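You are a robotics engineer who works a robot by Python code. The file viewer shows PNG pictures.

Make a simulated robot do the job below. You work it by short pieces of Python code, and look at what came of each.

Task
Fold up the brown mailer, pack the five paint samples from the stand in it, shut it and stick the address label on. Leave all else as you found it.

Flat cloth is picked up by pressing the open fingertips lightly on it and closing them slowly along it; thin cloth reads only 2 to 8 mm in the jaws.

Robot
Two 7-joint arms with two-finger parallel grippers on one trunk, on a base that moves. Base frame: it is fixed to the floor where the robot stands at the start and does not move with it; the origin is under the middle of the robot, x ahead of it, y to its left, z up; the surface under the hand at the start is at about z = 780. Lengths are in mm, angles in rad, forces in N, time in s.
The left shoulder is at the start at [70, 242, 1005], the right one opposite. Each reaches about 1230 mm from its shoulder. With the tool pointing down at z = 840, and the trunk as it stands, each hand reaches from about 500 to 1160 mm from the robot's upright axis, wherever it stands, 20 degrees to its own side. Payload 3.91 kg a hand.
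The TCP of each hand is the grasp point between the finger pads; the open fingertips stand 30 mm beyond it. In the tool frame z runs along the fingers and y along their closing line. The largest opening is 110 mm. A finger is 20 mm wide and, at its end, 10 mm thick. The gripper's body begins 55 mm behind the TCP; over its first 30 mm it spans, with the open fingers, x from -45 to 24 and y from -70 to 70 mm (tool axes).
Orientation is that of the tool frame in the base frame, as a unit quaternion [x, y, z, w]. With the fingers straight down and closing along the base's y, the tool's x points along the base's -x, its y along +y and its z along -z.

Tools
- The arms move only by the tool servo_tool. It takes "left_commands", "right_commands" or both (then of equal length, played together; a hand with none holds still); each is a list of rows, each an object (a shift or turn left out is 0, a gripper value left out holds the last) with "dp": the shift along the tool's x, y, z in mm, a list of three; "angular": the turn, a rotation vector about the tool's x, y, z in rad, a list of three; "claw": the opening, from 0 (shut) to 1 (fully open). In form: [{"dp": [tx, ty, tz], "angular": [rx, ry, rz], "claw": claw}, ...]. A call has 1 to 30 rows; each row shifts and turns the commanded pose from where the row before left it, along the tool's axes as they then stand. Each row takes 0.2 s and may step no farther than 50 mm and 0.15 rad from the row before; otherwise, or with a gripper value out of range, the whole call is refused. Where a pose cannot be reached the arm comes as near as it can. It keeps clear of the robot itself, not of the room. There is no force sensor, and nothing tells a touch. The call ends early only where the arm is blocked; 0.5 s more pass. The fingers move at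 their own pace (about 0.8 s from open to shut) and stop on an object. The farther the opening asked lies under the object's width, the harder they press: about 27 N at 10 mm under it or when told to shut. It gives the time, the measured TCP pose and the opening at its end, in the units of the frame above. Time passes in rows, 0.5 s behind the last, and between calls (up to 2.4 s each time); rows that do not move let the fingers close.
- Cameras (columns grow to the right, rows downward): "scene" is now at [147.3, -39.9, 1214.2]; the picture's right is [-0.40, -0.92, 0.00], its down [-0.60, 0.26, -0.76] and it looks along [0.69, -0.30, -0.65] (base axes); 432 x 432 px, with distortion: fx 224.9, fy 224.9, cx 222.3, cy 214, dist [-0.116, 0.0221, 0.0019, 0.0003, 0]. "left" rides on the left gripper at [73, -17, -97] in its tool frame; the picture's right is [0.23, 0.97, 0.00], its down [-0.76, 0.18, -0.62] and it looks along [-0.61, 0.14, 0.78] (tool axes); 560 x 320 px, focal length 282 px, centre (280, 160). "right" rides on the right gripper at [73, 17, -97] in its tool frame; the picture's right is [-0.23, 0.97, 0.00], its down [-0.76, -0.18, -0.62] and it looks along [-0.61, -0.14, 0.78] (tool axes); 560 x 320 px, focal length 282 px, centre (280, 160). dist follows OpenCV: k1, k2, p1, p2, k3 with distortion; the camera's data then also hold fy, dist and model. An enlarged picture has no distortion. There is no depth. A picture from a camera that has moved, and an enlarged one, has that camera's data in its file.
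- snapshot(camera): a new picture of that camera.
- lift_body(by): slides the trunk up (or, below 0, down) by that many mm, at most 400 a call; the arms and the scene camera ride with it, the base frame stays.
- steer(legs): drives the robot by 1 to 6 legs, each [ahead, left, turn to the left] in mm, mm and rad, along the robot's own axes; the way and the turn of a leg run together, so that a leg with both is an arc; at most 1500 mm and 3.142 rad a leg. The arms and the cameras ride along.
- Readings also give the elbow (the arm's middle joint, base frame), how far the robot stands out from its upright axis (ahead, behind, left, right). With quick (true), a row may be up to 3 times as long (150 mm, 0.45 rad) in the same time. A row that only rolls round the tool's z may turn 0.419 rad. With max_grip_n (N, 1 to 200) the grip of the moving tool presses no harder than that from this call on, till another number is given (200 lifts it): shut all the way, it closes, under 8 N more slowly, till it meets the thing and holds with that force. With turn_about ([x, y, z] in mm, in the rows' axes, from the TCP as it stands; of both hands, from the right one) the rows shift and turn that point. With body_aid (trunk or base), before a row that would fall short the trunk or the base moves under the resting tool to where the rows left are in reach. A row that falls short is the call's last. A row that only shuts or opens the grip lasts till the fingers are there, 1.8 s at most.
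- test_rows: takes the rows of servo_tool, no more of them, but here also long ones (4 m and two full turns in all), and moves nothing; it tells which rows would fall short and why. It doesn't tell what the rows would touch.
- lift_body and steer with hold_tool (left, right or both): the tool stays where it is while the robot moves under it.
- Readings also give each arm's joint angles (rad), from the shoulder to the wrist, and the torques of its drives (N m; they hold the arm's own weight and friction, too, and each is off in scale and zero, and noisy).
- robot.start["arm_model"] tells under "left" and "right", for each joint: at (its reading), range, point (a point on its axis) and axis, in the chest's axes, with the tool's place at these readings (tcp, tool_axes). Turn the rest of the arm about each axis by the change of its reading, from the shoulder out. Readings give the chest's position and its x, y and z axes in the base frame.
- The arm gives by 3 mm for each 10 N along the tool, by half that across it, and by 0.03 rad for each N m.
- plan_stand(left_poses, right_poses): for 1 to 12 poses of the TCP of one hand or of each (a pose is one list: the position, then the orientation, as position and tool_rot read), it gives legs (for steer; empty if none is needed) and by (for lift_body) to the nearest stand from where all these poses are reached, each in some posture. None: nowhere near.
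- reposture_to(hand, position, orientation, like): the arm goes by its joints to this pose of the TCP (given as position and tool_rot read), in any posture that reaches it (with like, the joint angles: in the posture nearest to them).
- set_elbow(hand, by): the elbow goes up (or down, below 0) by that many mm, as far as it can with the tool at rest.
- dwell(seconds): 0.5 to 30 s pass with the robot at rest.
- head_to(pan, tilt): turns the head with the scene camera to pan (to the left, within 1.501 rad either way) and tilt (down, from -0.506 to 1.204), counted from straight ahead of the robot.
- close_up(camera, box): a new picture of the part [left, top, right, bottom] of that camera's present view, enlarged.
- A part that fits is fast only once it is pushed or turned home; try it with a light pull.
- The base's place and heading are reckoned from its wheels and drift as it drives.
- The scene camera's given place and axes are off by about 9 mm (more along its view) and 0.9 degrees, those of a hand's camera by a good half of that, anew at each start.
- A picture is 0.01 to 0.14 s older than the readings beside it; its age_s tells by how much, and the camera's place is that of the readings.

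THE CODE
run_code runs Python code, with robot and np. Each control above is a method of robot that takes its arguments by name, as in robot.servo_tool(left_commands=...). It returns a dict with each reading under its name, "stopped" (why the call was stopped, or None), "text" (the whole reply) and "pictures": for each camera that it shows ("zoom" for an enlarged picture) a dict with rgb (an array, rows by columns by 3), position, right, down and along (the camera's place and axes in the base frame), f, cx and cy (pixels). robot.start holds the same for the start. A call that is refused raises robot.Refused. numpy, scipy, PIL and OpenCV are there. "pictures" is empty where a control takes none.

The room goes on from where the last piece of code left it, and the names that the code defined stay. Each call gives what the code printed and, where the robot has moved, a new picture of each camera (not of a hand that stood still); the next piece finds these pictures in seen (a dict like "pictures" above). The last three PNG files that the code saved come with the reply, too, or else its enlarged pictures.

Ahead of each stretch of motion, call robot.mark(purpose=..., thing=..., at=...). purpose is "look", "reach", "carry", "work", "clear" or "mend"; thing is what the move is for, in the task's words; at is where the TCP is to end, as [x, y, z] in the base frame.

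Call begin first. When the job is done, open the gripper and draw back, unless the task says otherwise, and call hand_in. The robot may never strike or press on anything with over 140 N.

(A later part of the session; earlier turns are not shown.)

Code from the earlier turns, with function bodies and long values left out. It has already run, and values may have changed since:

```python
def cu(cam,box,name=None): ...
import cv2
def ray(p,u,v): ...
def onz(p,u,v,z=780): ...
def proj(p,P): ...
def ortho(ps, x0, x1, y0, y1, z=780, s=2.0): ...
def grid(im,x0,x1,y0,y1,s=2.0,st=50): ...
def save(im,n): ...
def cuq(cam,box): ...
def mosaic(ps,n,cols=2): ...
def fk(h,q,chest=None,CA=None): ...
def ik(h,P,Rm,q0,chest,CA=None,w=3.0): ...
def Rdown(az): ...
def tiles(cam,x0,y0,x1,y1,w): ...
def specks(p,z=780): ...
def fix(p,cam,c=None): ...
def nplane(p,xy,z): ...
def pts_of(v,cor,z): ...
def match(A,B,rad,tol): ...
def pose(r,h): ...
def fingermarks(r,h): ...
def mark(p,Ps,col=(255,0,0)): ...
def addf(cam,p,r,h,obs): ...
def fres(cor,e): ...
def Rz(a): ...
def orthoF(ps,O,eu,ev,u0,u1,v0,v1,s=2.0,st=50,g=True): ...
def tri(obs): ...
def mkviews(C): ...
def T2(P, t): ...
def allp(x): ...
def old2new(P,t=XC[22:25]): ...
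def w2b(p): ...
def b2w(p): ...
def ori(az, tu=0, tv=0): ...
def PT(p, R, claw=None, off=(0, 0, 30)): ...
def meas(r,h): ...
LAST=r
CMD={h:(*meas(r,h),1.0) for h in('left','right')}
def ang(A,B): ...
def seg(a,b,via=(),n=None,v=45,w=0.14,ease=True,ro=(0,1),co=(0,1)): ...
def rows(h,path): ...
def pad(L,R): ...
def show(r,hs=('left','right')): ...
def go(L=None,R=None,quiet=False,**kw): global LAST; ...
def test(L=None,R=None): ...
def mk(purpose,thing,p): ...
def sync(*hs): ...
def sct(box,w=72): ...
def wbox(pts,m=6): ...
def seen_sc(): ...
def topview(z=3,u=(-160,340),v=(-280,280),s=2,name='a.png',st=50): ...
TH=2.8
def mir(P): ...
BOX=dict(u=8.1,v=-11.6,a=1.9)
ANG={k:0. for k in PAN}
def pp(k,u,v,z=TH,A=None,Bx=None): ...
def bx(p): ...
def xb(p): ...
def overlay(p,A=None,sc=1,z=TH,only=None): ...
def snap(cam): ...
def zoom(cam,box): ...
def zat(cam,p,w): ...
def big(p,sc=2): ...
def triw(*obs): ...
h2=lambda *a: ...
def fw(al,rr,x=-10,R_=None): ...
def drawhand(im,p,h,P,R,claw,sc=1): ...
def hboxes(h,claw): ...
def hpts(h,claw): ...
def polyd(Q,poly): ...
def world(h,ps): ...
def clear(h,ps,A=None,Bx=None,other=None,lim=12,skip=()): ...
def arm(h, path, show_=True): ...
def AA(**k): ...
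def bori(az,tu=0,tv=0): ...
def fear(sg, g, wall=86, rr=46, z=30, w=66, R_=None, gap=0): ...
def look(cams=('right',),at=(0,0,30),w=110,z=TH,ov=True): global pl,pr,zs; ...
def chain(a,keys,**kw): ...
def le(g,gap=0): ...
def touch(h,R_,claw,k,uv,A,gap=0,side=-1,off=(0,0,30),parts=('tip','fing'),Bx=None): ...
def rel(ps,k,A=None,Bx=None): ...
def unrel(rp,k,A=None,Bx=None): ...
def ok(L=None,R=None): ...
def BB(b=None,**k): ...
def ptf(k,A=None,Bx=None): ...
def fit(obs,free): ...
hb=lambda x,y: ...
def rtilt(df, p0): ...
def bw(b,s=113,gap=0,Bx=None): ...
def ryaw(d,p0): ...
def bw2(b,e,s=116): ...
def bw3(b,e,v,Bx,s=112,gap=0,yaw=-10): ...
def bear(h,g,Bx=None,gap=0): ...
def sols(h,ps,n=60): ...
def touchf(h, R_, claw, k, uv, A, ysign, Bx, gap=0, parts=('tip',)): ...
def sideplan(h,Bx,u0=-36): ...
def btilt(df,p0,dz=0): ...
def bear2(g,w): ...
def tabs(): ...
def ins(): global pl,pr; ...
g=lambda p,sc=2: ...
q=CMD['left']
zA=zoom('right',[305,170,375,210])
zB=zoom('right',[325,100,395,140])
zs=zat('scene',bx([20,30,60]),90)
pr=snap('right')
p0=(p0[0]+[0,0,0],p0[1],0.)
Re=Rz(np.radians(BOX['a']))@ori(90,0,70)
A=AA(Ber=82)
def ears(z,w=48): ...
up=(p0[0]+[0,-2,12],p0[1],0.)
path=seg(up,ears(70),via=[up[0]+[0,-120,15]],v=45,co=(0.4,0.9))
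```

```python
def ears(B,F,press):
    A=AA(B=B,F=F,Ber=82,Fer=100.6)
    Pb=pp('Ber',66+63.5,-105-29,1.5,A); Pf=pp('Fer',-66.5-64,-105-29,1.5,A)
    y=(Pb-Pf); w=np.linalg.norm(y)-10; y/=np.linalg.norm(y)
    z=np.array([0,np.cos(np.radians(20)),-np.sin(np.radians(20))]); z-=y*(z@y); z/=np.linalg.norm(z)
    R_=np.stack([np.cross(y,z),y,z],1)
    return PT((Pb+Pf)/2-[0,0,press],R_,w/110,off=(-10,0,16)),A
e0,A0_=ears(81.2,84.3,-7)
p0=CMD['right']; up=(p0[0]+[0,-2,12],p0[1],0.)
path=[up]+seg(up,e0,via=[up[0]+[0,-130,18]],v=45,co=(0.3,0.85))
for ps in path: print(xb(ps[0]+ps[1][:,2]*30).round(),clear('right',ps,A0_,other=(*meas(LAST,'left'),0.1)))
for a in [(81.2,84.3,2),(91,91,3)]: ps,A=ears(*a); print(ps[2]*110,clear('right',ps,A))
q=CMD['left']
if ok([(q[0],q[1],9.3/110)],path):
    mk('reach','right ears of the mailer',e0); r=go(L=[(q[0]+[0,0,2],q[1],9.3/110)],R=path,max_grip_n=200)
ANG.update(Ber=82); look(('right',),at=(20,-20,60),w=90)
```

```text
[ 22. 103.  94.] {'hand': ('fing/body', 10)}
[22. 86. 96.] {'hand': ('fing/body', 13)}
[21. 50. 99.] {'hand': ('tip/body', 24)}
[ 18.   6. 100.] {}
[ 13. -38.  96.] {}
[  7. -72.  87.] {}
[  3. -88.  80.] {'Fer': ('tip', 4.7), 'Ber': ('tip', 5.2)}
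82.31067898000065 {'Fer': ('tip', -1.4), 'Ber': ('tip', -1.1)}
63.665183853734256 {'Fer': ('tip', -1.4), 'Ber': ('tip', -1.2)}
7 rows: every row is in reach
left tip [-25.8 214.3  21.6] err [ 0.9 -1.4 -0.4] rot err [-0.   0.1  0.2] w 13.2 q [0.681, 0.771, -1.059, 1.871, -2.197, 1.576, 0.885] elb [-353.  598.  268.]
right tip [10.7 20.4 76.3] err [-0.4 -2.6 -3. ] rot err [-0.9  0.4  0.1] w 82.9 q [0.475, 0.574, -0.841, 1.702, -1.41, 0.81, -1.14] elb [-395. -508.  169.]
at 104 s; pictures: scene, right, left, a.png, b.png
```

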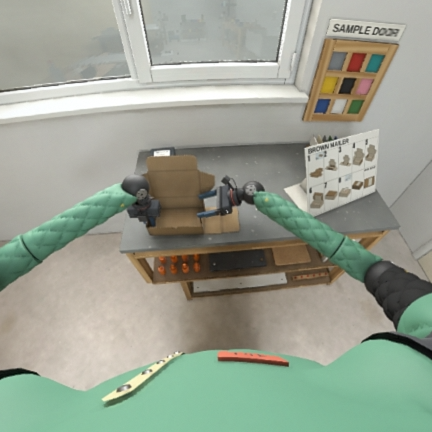

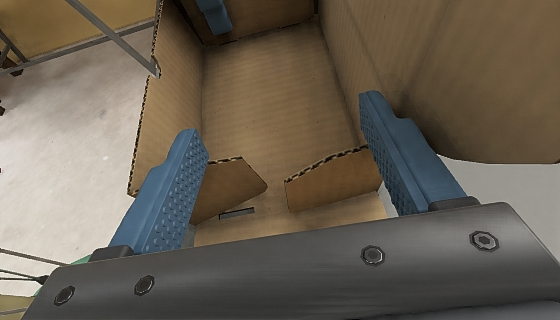

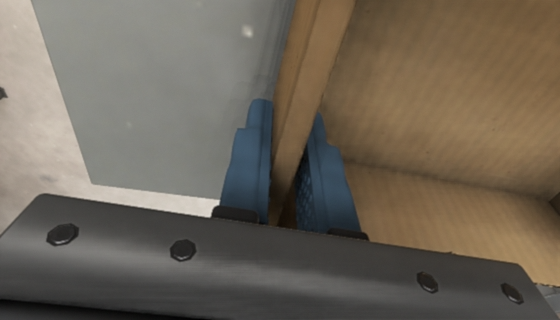

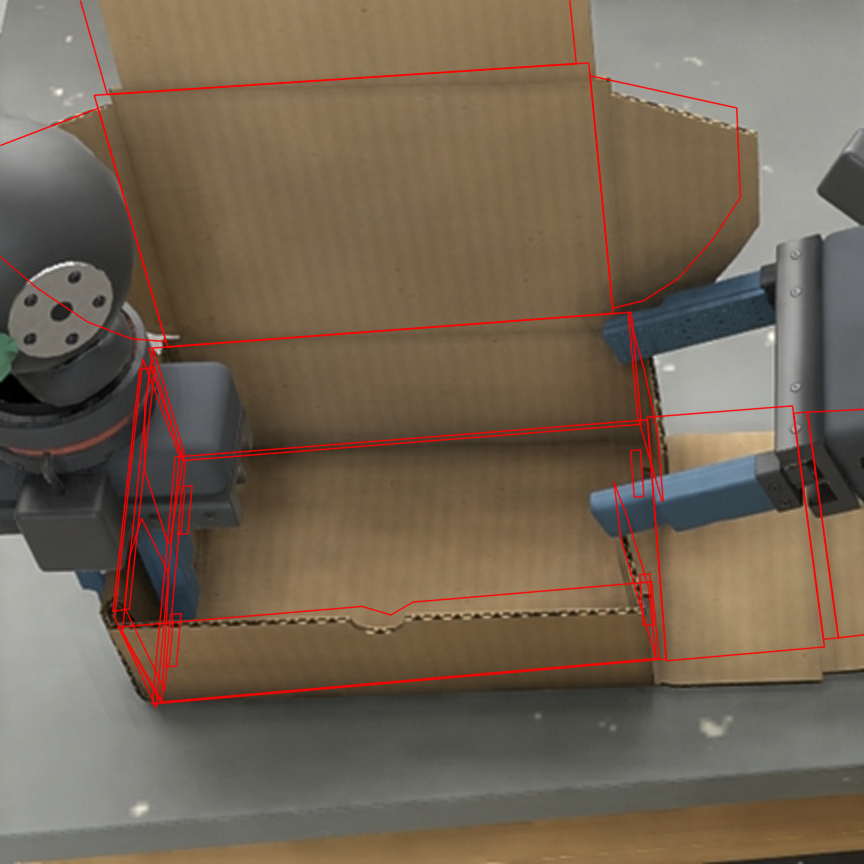

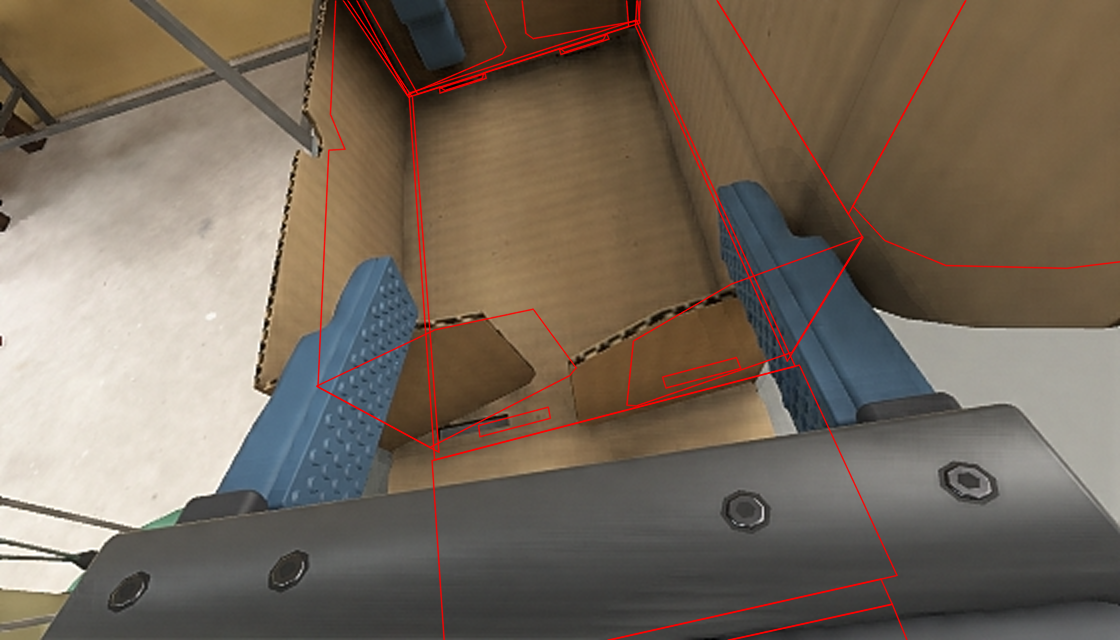

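```python
import inspect
zs=zat('scene',bx([20,0,60]),110); pr=snap('right'); pl=snap('left')
import PIL.Image as I
I.fromarray(big(zs['rgb'],2) if False else cv2.resize(zs['rgb'],None,fx=2,fy=2,interpolation=cv2.INTER_CUBIC)).save('a.png')
I.fromarray(np.vstack([cv2.resize(p['rgb'],None,fx=2,fy=2,interpolation=cv2.INTER_CUBIC) for p in (pr,pl)])).save('b.png')
```

```text
at 104 s; pictures: a.png, b.png
```

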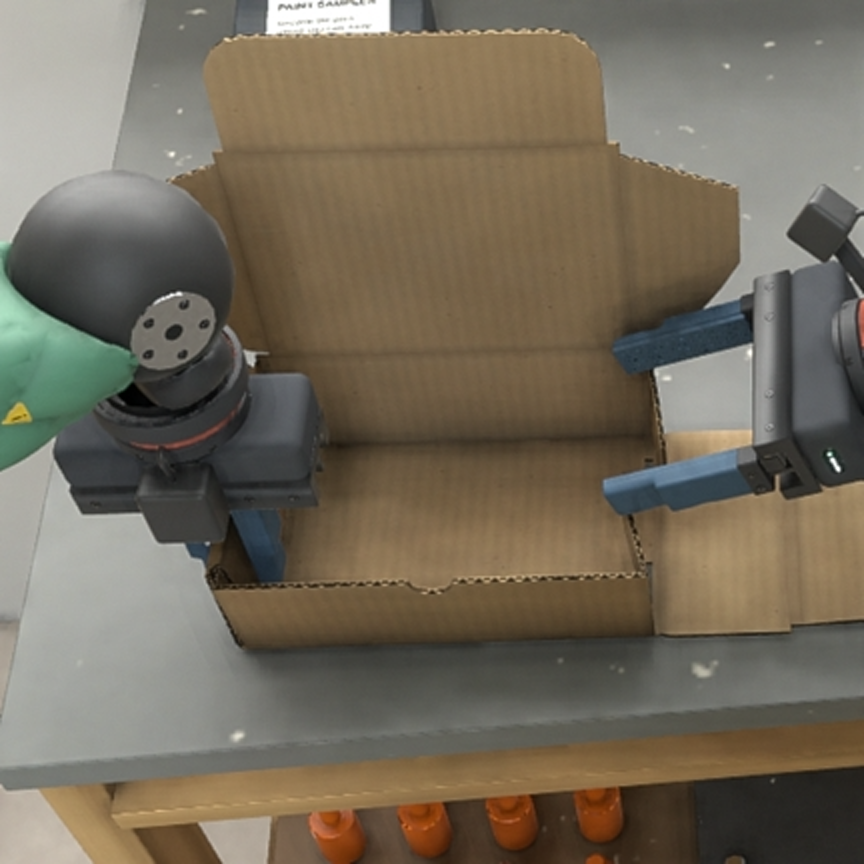

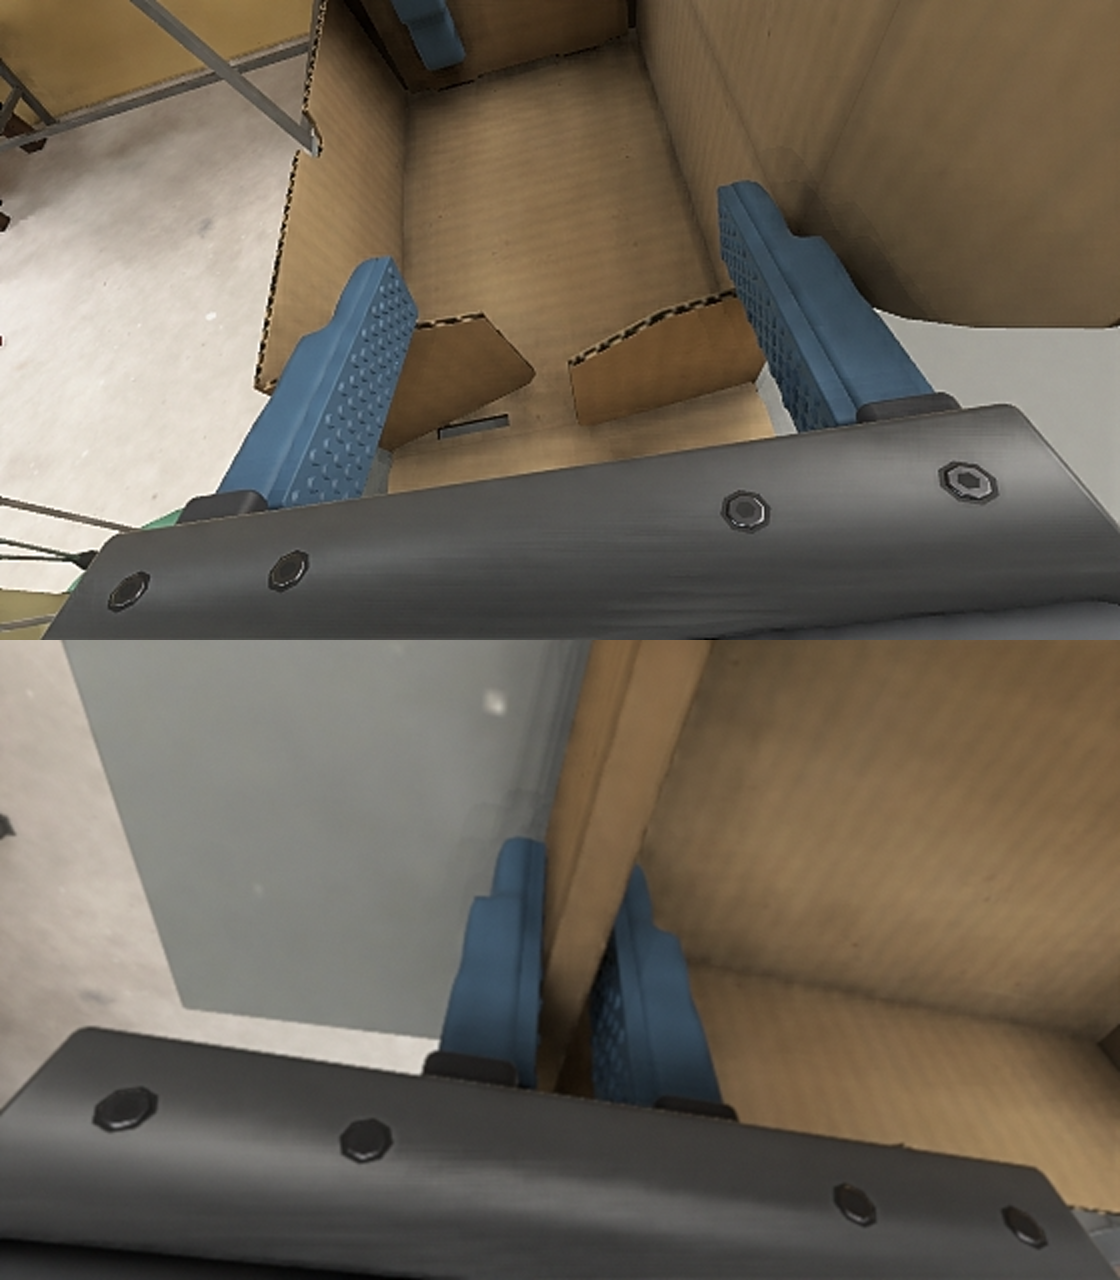

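```python
obs=[(zs,'F',(-134,105,1.5),h2(216,586)),(zs,'F',(-134,-105,1.5),h2(648,575)),(zs,'Or',(-67.5,-176,3),h2(790,630)),
(zs,'Dr',(236,-155.5,3),h2(738,187)),(zs,'L',(262,97,3),h2(215,153)),(zs,'L',(262,-97,3),h2(619,143)),(zs,'F',(-66.5,105,0),h2(243,646)),
(pr,'base',(-21.5,-99.3,3),h2(508,415)),(pr,'base',(-48.5,-99.3,3),h2(440,428)),(pr,'F',(-134,-105,1.5),h2(258,388)),(pr,'Fer',(-117,-166.5,1.5),h2(483,315)),(pr,'Ber',(116,-166.5,1.5),h2(572,363))]
fit(obs,['u','v','a','F','B','L','Fer','Ber','Dr'])
look(('right','left'),at=(20,0,60))
zz=zat('right',bx([0,101,3]),150); save(g(big(zz)) if False else big(zz),'c.png')
```

```text
{'u': 1.8, 'v': 109.6, 'a': -3.9, 'F': 83.6, 'B': 84.3, 'L': -5.8, 'Fer': 104.4, 'Ber': 84.8, 'Dr': -2.2} res [-2.1  1.7 -1.2  1.8 -0.6  2.5  0.8 -0.   2.2 -0.4  0.1  1.3  2.3  2.9  2.2 -0.2  1.8 -0.1  2.7 -0.3  1.1 -0.4  0.1 -0. ]
at 104 s; pictures: a.png, b.png, c.png
```

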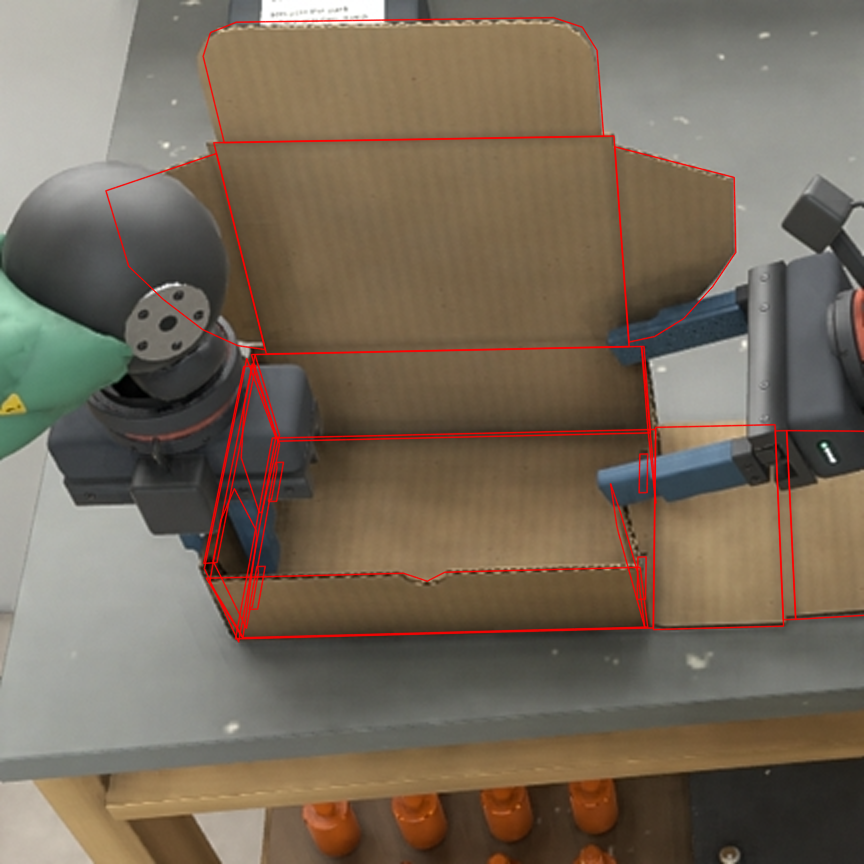

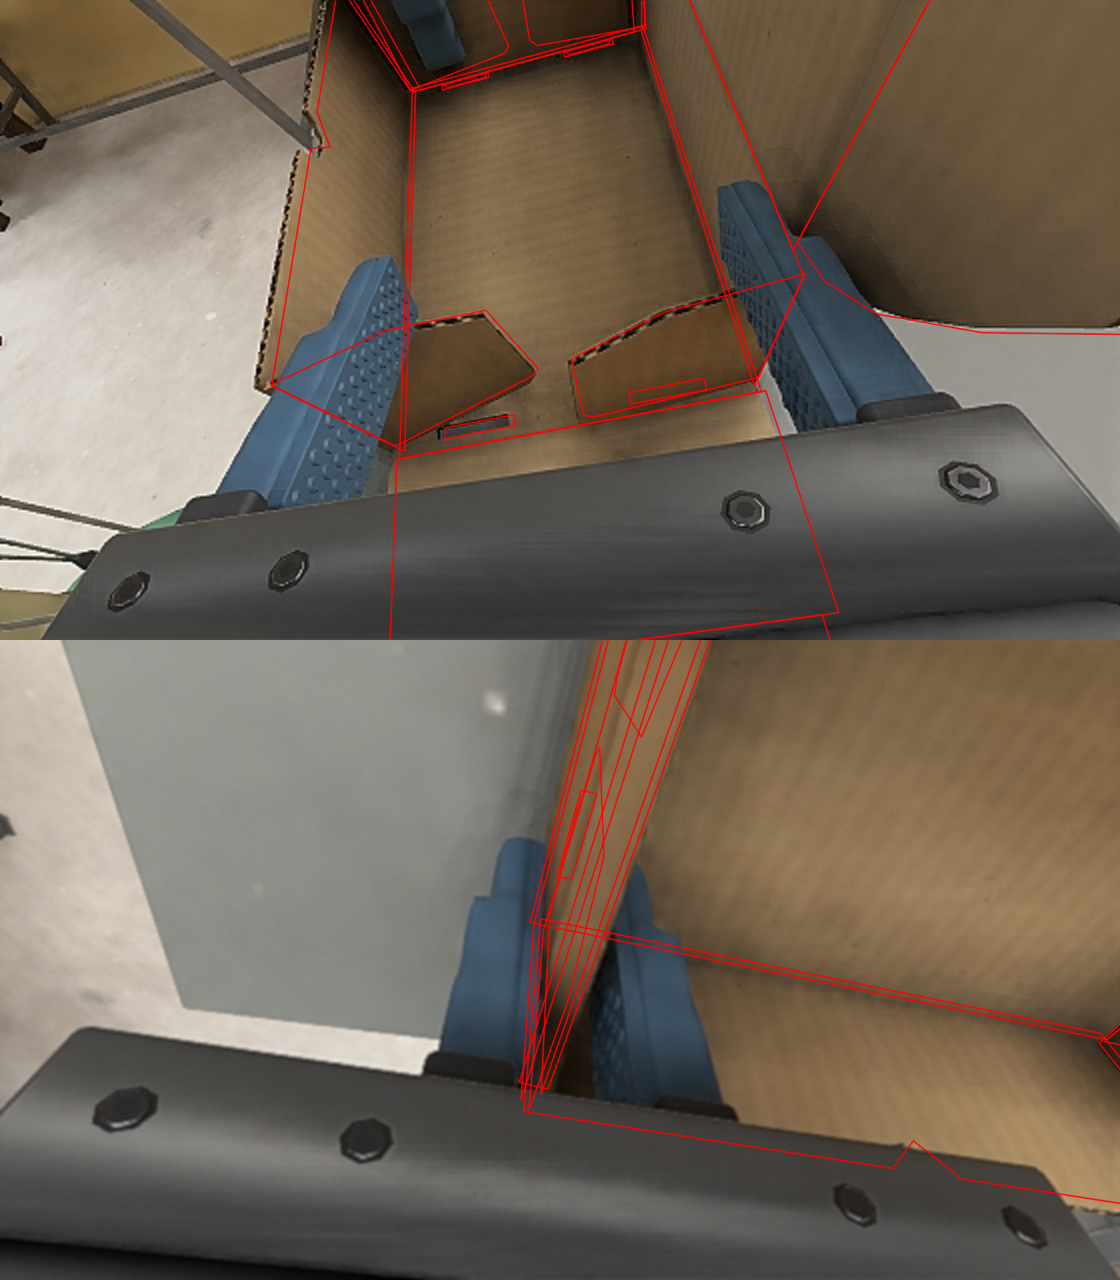

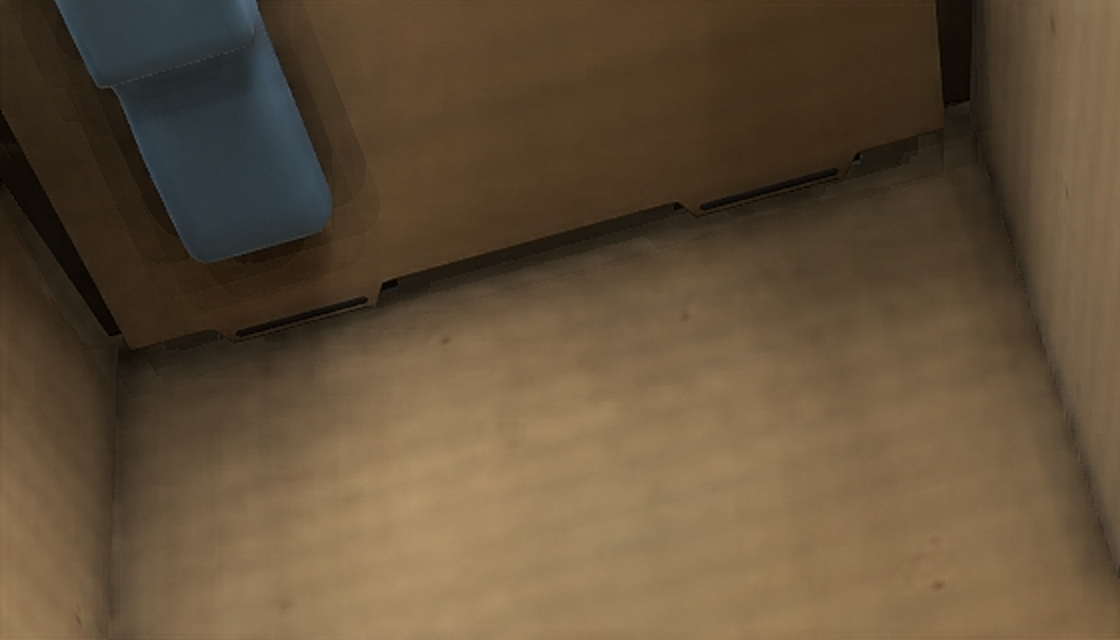

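```python
z1=zat('right',bx([-35,101,3]),55); z2=zat('right',bx([35,101,3]),55); z3=zat('right',bx([-35,-101,3]),70)
def gm(p,ga=0.55): return (255*(p['rgb']/255.)**ga).astype(np.uint8)
save(np.vstack([cv2.resize(gm(p),None,fx=1.6,fy=1.6,interpolation=cv2.INTER_CUBIC) for p in (z1,z2,z3)]),'a.png')
```

```text
at 104 s; pictures: a.png
```

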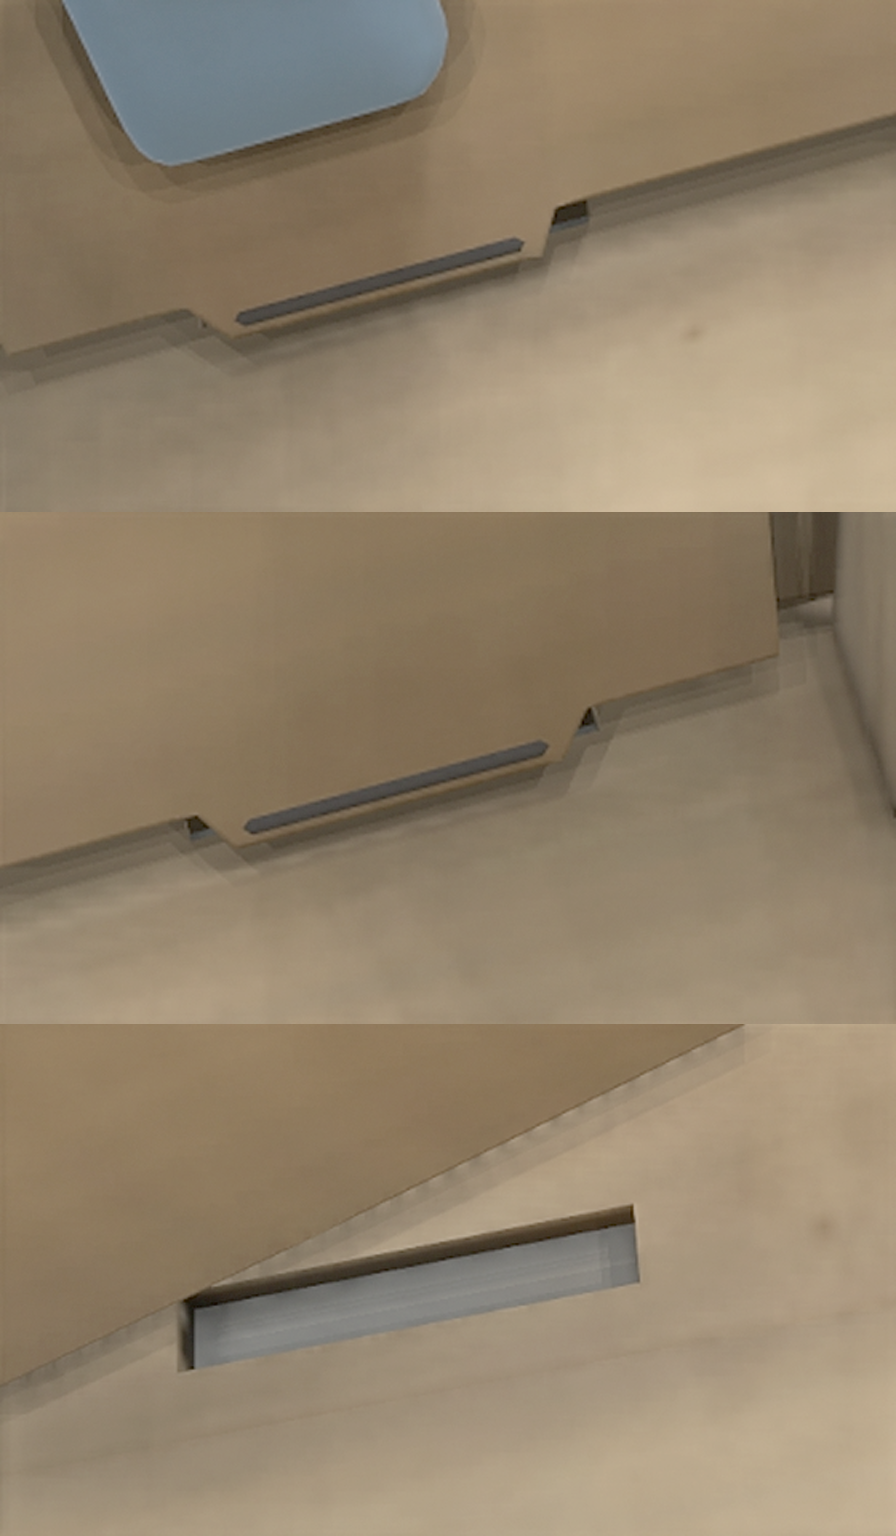

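```python
show(LAST)
ANG.update(B=82,L=-3)
def ears(B,F,press,d=29):
    A=AA(B=B,F=F,Ber=84,Fer=103)
    Pb=pp('Ber',66+63.5,-105-d,1.5,A); Pf=pp('Fer',-66.5-64,-105-d,1.5,A)
    y=(Pb-Pf); w=np.linalg.norm(y)-10; y/=np.linalg.norm(y)
    z=np.array([0,np.cos(np.radians(20)),-np.sin(np.radians(20))]); z-=y*(z@y); z/=np.linalg.norm(z)
    R_=np.stack([np.cross(y,z),y,z],1)
    return PT((Pb+Pf)/2-[0,0,press],R_,w/110,off=(-10,0,16)),A
for k in [(82,84,0),(86,87,1),(91,91,2.5)]:
    ps,A=ears(*k); print(k,(ps[0]+ps[1][:,2]*30).round(1),round(ps[2]*110,1),clear('right',ps,A,BOX,other=CMD['left']))
m=meas(LAST,'right'); print(clear('right',(*m,83/110),ANG,BOX))
m=meas(LAST,'left'); print(xb(m[0]+m[1][:,2]*30), np.degrees(np.arctan2(m[1][1,0],m[1][0,0])))
```

```text
left tip [-25.8 214.3  21.6] err [ 0.9 -1.4 -0.4] rot err [-0.   0.1  0.2] w 13.2 q [0.681, 0.771, -1.059, 1.871, -2.197, 1.576, 0.885] elb [-353.  598.  268.]
right tip [10.7 20.4 76.3] err [-0.4 -2.6 -3. ] rot err [-0.9  0.4  0.1] w 82.9 q [0.475, 0.574, -0.841, 1.702, -1.41, 0.81, -1.14] elb [-395. -508.  169.]
(82, 84, 0) [-1.8 23.  72.7] 81.9 {'Fer': ('tip', -1.2), 'Ber': ('tip', -1.1)}
(86, 87, 1) [-2.2 23.  70.3] 73.8 {'Fer': ('tip', -1.4), 'Ber': ('tip', -1.1)}
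(91, 91, 2.5) [-2.4 23.  66.6] 63.8 {'Fer': ('tip', -1.3), 'Ber': ('tip', -1.2)}
{'B': ('tip', 7.7), 'L': ('tip', 7.9), 'Fer': ('tip', 0.2), 'Ber': ('tip', 3.1), 'Dr': ('fing', 6.9)}
[-34.72 102.52  21.6 ] -3.098160023044942
at 104 s; pictures: none, as the robot has not moved
```

```python
sync('right')
CMD['right']=(CMD['right'][0],CMD['right'][1],83/110)
k0=ears(82,84,-3)[0]; ks=[ears(82,84,0.5)[0],ears(86,87,1.5)[0],ears(89,89,2)[0],ears(91,91,2.5)[0]]
Rp=[k0]+ks+[ks[-1]]*2
l0=CMD['left']; m=meas(LAST,'left')
l1=(l0[0]+bx([0,1.2,0])-bx([0,0,0]),l0[1],9.8/110)
Lp=[l0]*4+[l1]*3
mk('work','mailer walls and left side wall',ks[-1])
if ok(Lp,Rp): go(L=Lp,R=Rp,max_grip_n=200)
def tabs(side=1,cam='right',w=55):
    zz=[zat(cam,bx([u,101*side,3]),w) for u in(-35,35)]
    return np.vstack([cv2.resize(gm(p),None,fx=1.6,fy=1.6,interpolation=cv2.INTER_CUBIC) for p in zz])
look(('right','left'),at=(20,0,60),ov=False); save(tabs(),'c.png')
```

```text
7 rows: every row is in reach
left tip [-26.2 214.5  21.3] err [ 0.4 -2.4 -0.7] rot err [0.  0.  0.2] w 9.7 q [0.681, 0.77, -1.059, 1.866, -2.196, 1.573, 0.881] elb [-353.  601.  264.]
right tip [-1.7 24.4 72. ] err [0.9 1.3 5.2] rot err [0.4 0.6 0.3] w 64.3 q [0.429, 0.59, -0.843, 1.752, -1.478, 0.702, -1.042] elb [-416. -515.  163.]
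at 105 s; pictures: scene, right, left, a.png, b.png, c.png
```

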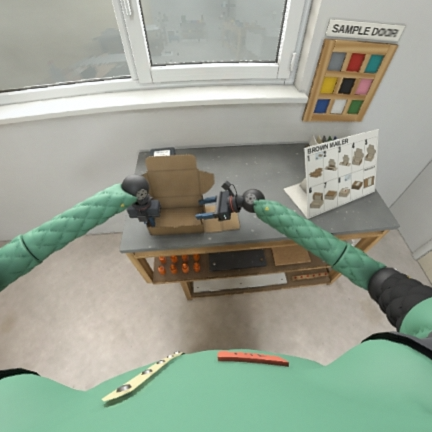

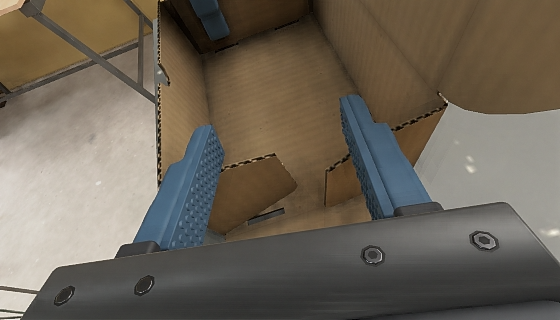

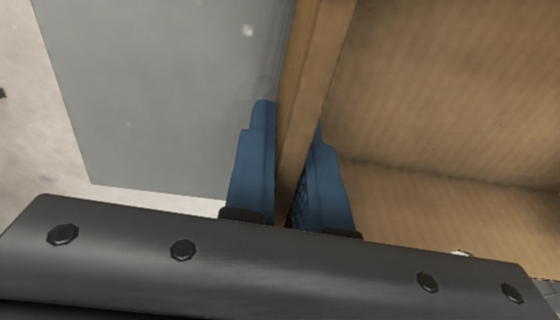

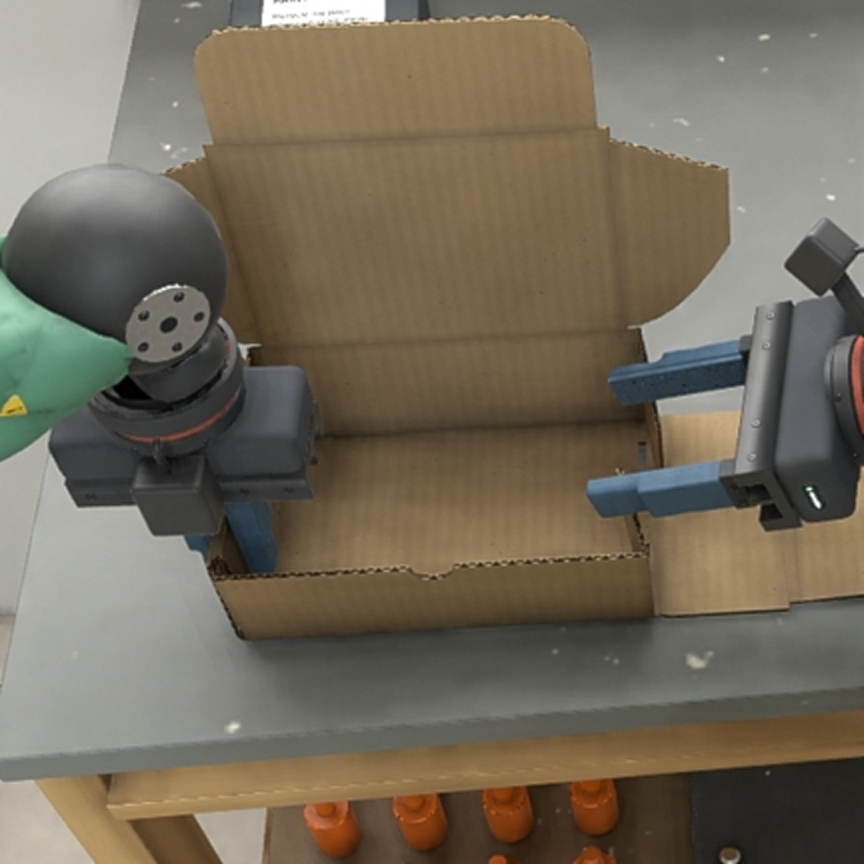

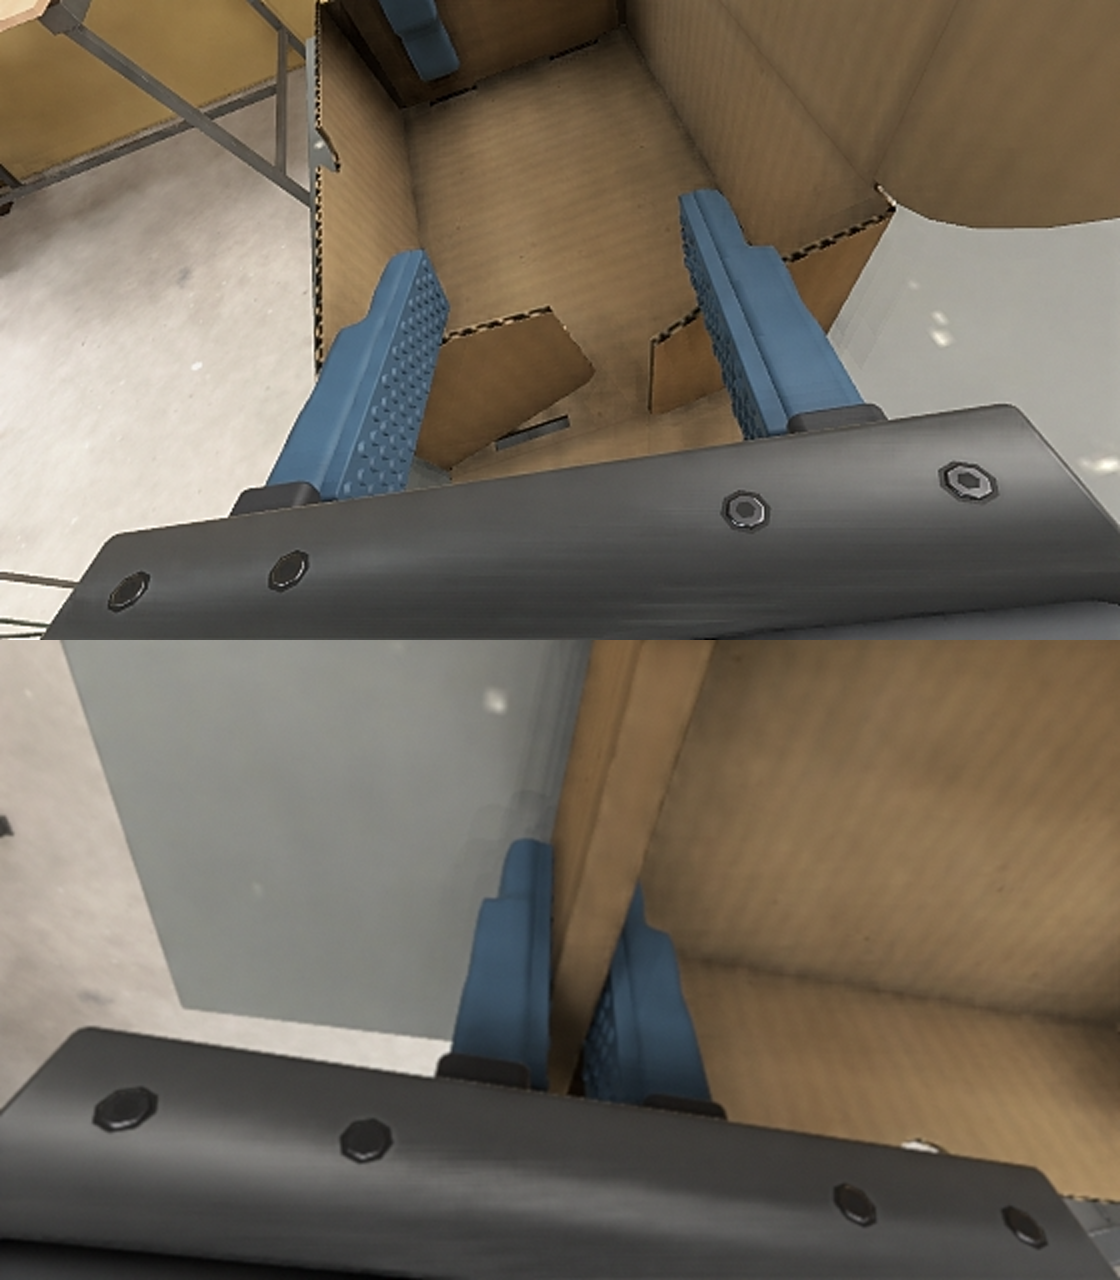

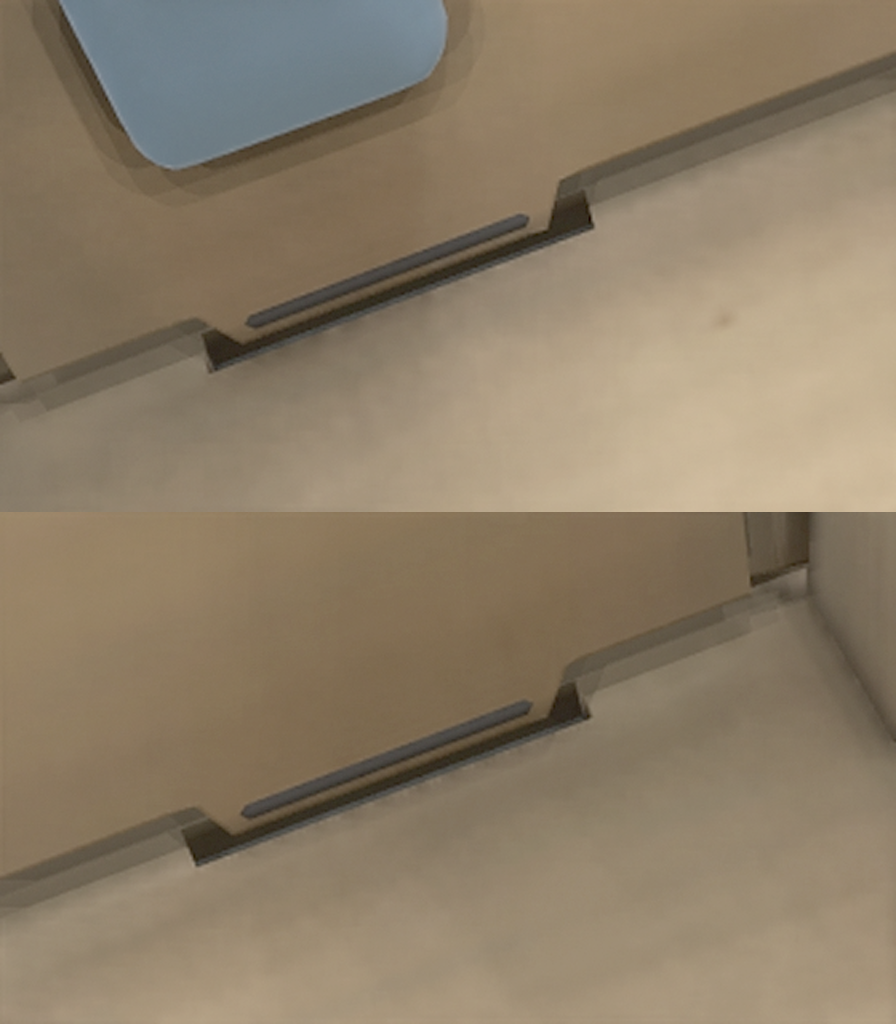

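```python
obs=[(zs,'F',(-134,105,1.5),h2(218,577)),(zs,'F',(-134,-105,1.5),h2(650,553)),(zs,'Or',(-67.5,-176,3),h2(789,608)),
(zs,'Dr',(236,-155.5,3),h2(727,170)),(zs,'L',(262,97,3),h2(205,146)),(zs,'L',(262,-97,3),h2(608,127)),(zs,'F',(-66.5,105,0),h2(243,638)),(zs,'B',(133,-105,1.5),h2(640,329)),(zs,'Or',(67.5,-108,3),h2(660,416)),
(pr,'base',(-21.5,-99.3,3),h2(567,416)),(pr,'base',(-48.5,-99.3,3),h2(495,442)),(pr,'B',(133,-105,1.5),h2(893,207)),(pr,'Fer',(-117,-166.5,1.5),h2(549,309)),(pr,'Ber',(116,-166.5,1.5),h2(652,342)),(pr,'Ber',(73,-166.5,0),h2(650,412)),(pr,'base',(48.5,99.3,3),h2(598,43)),(pr,'base',(-48.5,99.3,3),h2(432,107))]
fit(obs,['u','v','a','F','B','L','Fer','Ber','Dr'])
look(('right',),at=(20,0,60))
z1=zat('scene',bx([-60,104,68]),20); z2=zat('scene',bx([66,104,68]),20)
save(np.hstack([gm(z1),gm(z2)]),'c.png')
```

```text
{'u': 3.3, 'v': 108.6, 'a': -1.7, 'F': 86.1, 'B': 82.6, 'L': -3.8, 'Fer': 105.7, 'Ber': 84.7, 'Dr': 1.0} res [-1.6  1.  -1.2  0.7  0.1  2.1  0.5 -0.   1.8 -0.2  0.   0.7  3.1  4.3  0.3  3.4 -4.2  2.3  1.4  0.3  1.5 -0.4  0.9  2.1  1.9 -1.4  1.3 -1.   1.5 -0.4  1.9
 -0.   0.9 -0.1]
at 105 s; pictures: a.png, b.png, c.png
```

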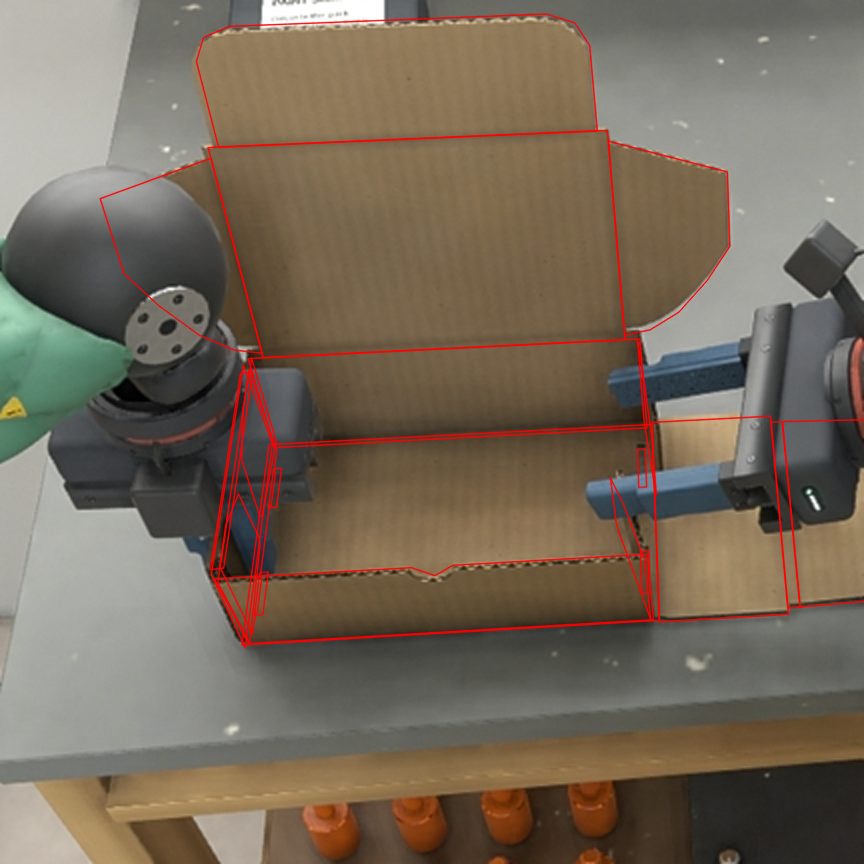

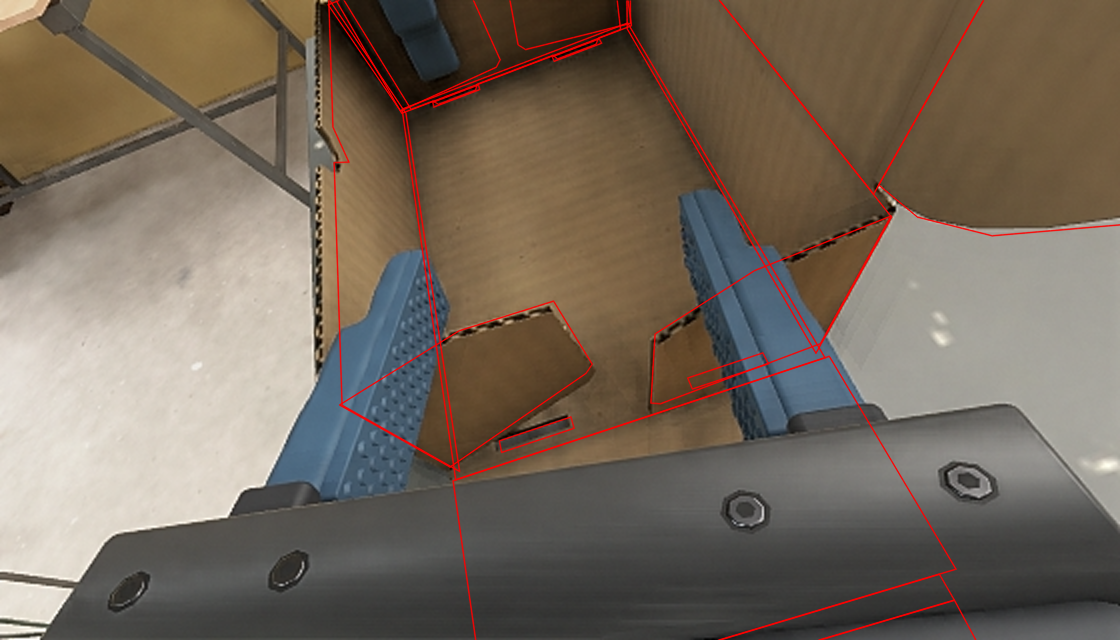

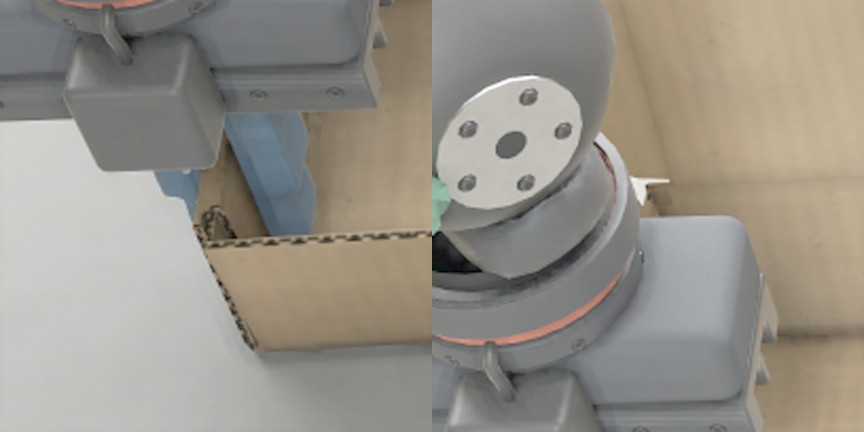

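```python
m=meas(LAST,'right'); ps=(*m,64.3/110)
print(clear('right',ps,ANG,BOX))
for sgn,k in((1,'Ber'),(-1,'Fer')):
    for s in (1,-1):
        P=m[0]+m[1]@np.array([-10,s*(32.15+5),16]); R_,t_=ptf(k); print(k,s,((P-t_)@R_).round(1))
print([k for k in LAST.keys()])
print(LAST['right_joint torques'] if 'right_joint torques' in LAST else '')
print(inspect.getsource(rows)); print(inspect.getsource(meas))
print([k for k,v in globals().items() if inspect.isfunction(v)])
```

```text
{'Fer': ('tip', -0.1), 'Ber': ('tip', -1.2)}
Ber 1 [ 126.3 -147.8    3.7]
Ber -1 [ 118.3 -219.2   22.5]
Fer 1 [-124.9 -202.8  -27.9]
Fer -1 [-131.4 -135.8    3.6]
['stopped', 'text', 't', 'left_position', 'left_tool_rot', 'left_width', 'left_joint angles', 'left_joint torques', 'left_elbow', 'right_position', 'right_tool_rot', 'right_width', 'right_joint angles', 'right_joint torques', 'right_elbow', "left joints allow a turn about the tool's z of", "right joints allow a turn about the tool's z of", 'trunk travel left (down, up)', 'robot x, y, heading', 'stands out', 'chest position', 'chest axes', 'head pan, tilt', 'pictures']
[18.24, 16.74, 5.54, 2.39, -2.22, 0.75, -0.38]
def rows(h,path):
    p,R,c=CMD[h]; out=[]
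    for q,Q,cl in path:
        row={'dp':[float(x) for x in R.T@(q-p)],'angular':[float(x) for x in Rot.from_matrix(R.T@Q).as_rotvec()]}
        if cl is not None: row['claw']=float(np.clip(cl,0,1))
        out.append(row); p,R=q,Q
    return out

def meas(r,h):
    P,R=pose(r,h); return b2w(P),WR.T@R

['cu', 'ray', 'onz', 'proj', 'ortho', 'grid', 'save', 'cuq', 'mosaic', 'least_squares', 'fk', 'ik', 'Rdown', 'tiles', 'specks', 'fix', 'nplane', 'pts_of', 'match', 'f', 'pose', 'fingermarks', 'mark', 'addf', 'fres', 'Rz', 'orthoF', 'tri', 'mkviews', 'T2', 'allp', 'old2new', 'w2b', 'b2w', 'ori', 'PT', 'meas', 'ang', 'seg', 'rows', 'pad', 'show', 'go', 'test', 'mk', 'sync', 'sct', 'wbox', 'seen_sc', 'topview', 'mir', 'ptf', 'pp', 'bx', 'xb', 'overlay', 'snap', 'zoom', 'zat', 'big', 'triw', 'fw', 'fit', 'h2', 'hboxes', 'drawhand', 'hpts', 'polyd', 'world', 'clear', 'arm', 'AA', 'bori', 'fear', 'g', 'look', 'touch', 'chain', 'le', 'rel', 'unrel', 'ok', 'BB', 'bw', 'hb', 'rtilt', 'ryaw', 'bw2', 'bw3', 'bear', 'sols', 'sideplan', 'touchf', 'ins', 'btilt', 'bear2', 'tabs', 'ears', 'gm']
at 105 s; pictures: none, as the robot has not moved
```

```python
l0=CMD['left']; r0=CMD['right']; ev=bx([0,1,0])-bx([0,0,0]); eu=bx([1,0,0])-bx([0,0,0])
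lw=lambda w,dz=0:(l0[0]-ev*((w-9.8)/2+0.5)+[0,0,dz],l0[1],w/110)
Lp=[lw(w) for w in(17,27,37,45,46,46,46,46)]
rw=lambda f:(r0[0]-eu*1.5*f-np.array([0,0,1.0*f]),r0[1],(63.8-13*f)/110)
Rp=[r0]*4+[rw(.33),rw(.67),rw(1),rw(1)]
mk('mend','left side wall: free the ears and stand the walls up',Lp[-1])
if ok(Lp,Rp): go(L=Lp,R=Rp)
look(('right','left'),at=(20,0,60),ov=False)
```

```text
8 rows: every row is in reach
left tip [-27.6 198.2  21.4] err [-0.4 -0.2 -0.6] rot err [ 0.3  0.1 -0.3] w 45.7 q [0.688, 0.744, -1.072, 1.868, -2.21, 1.59, 0.901] elb [-345.  590.  263.]
right tip [-0.5 24.6 68. ] err [3.2 1.5 2.2] rot err [ 0.4  0.  -0.4] w 50.4 q [0.424, 0.59, -0.845, 1.754, -1.489, 0.686, -1.045] elb [-420. -517.  160.]
at 107 s; pictures: scene, right, left, a.png, b.png
```

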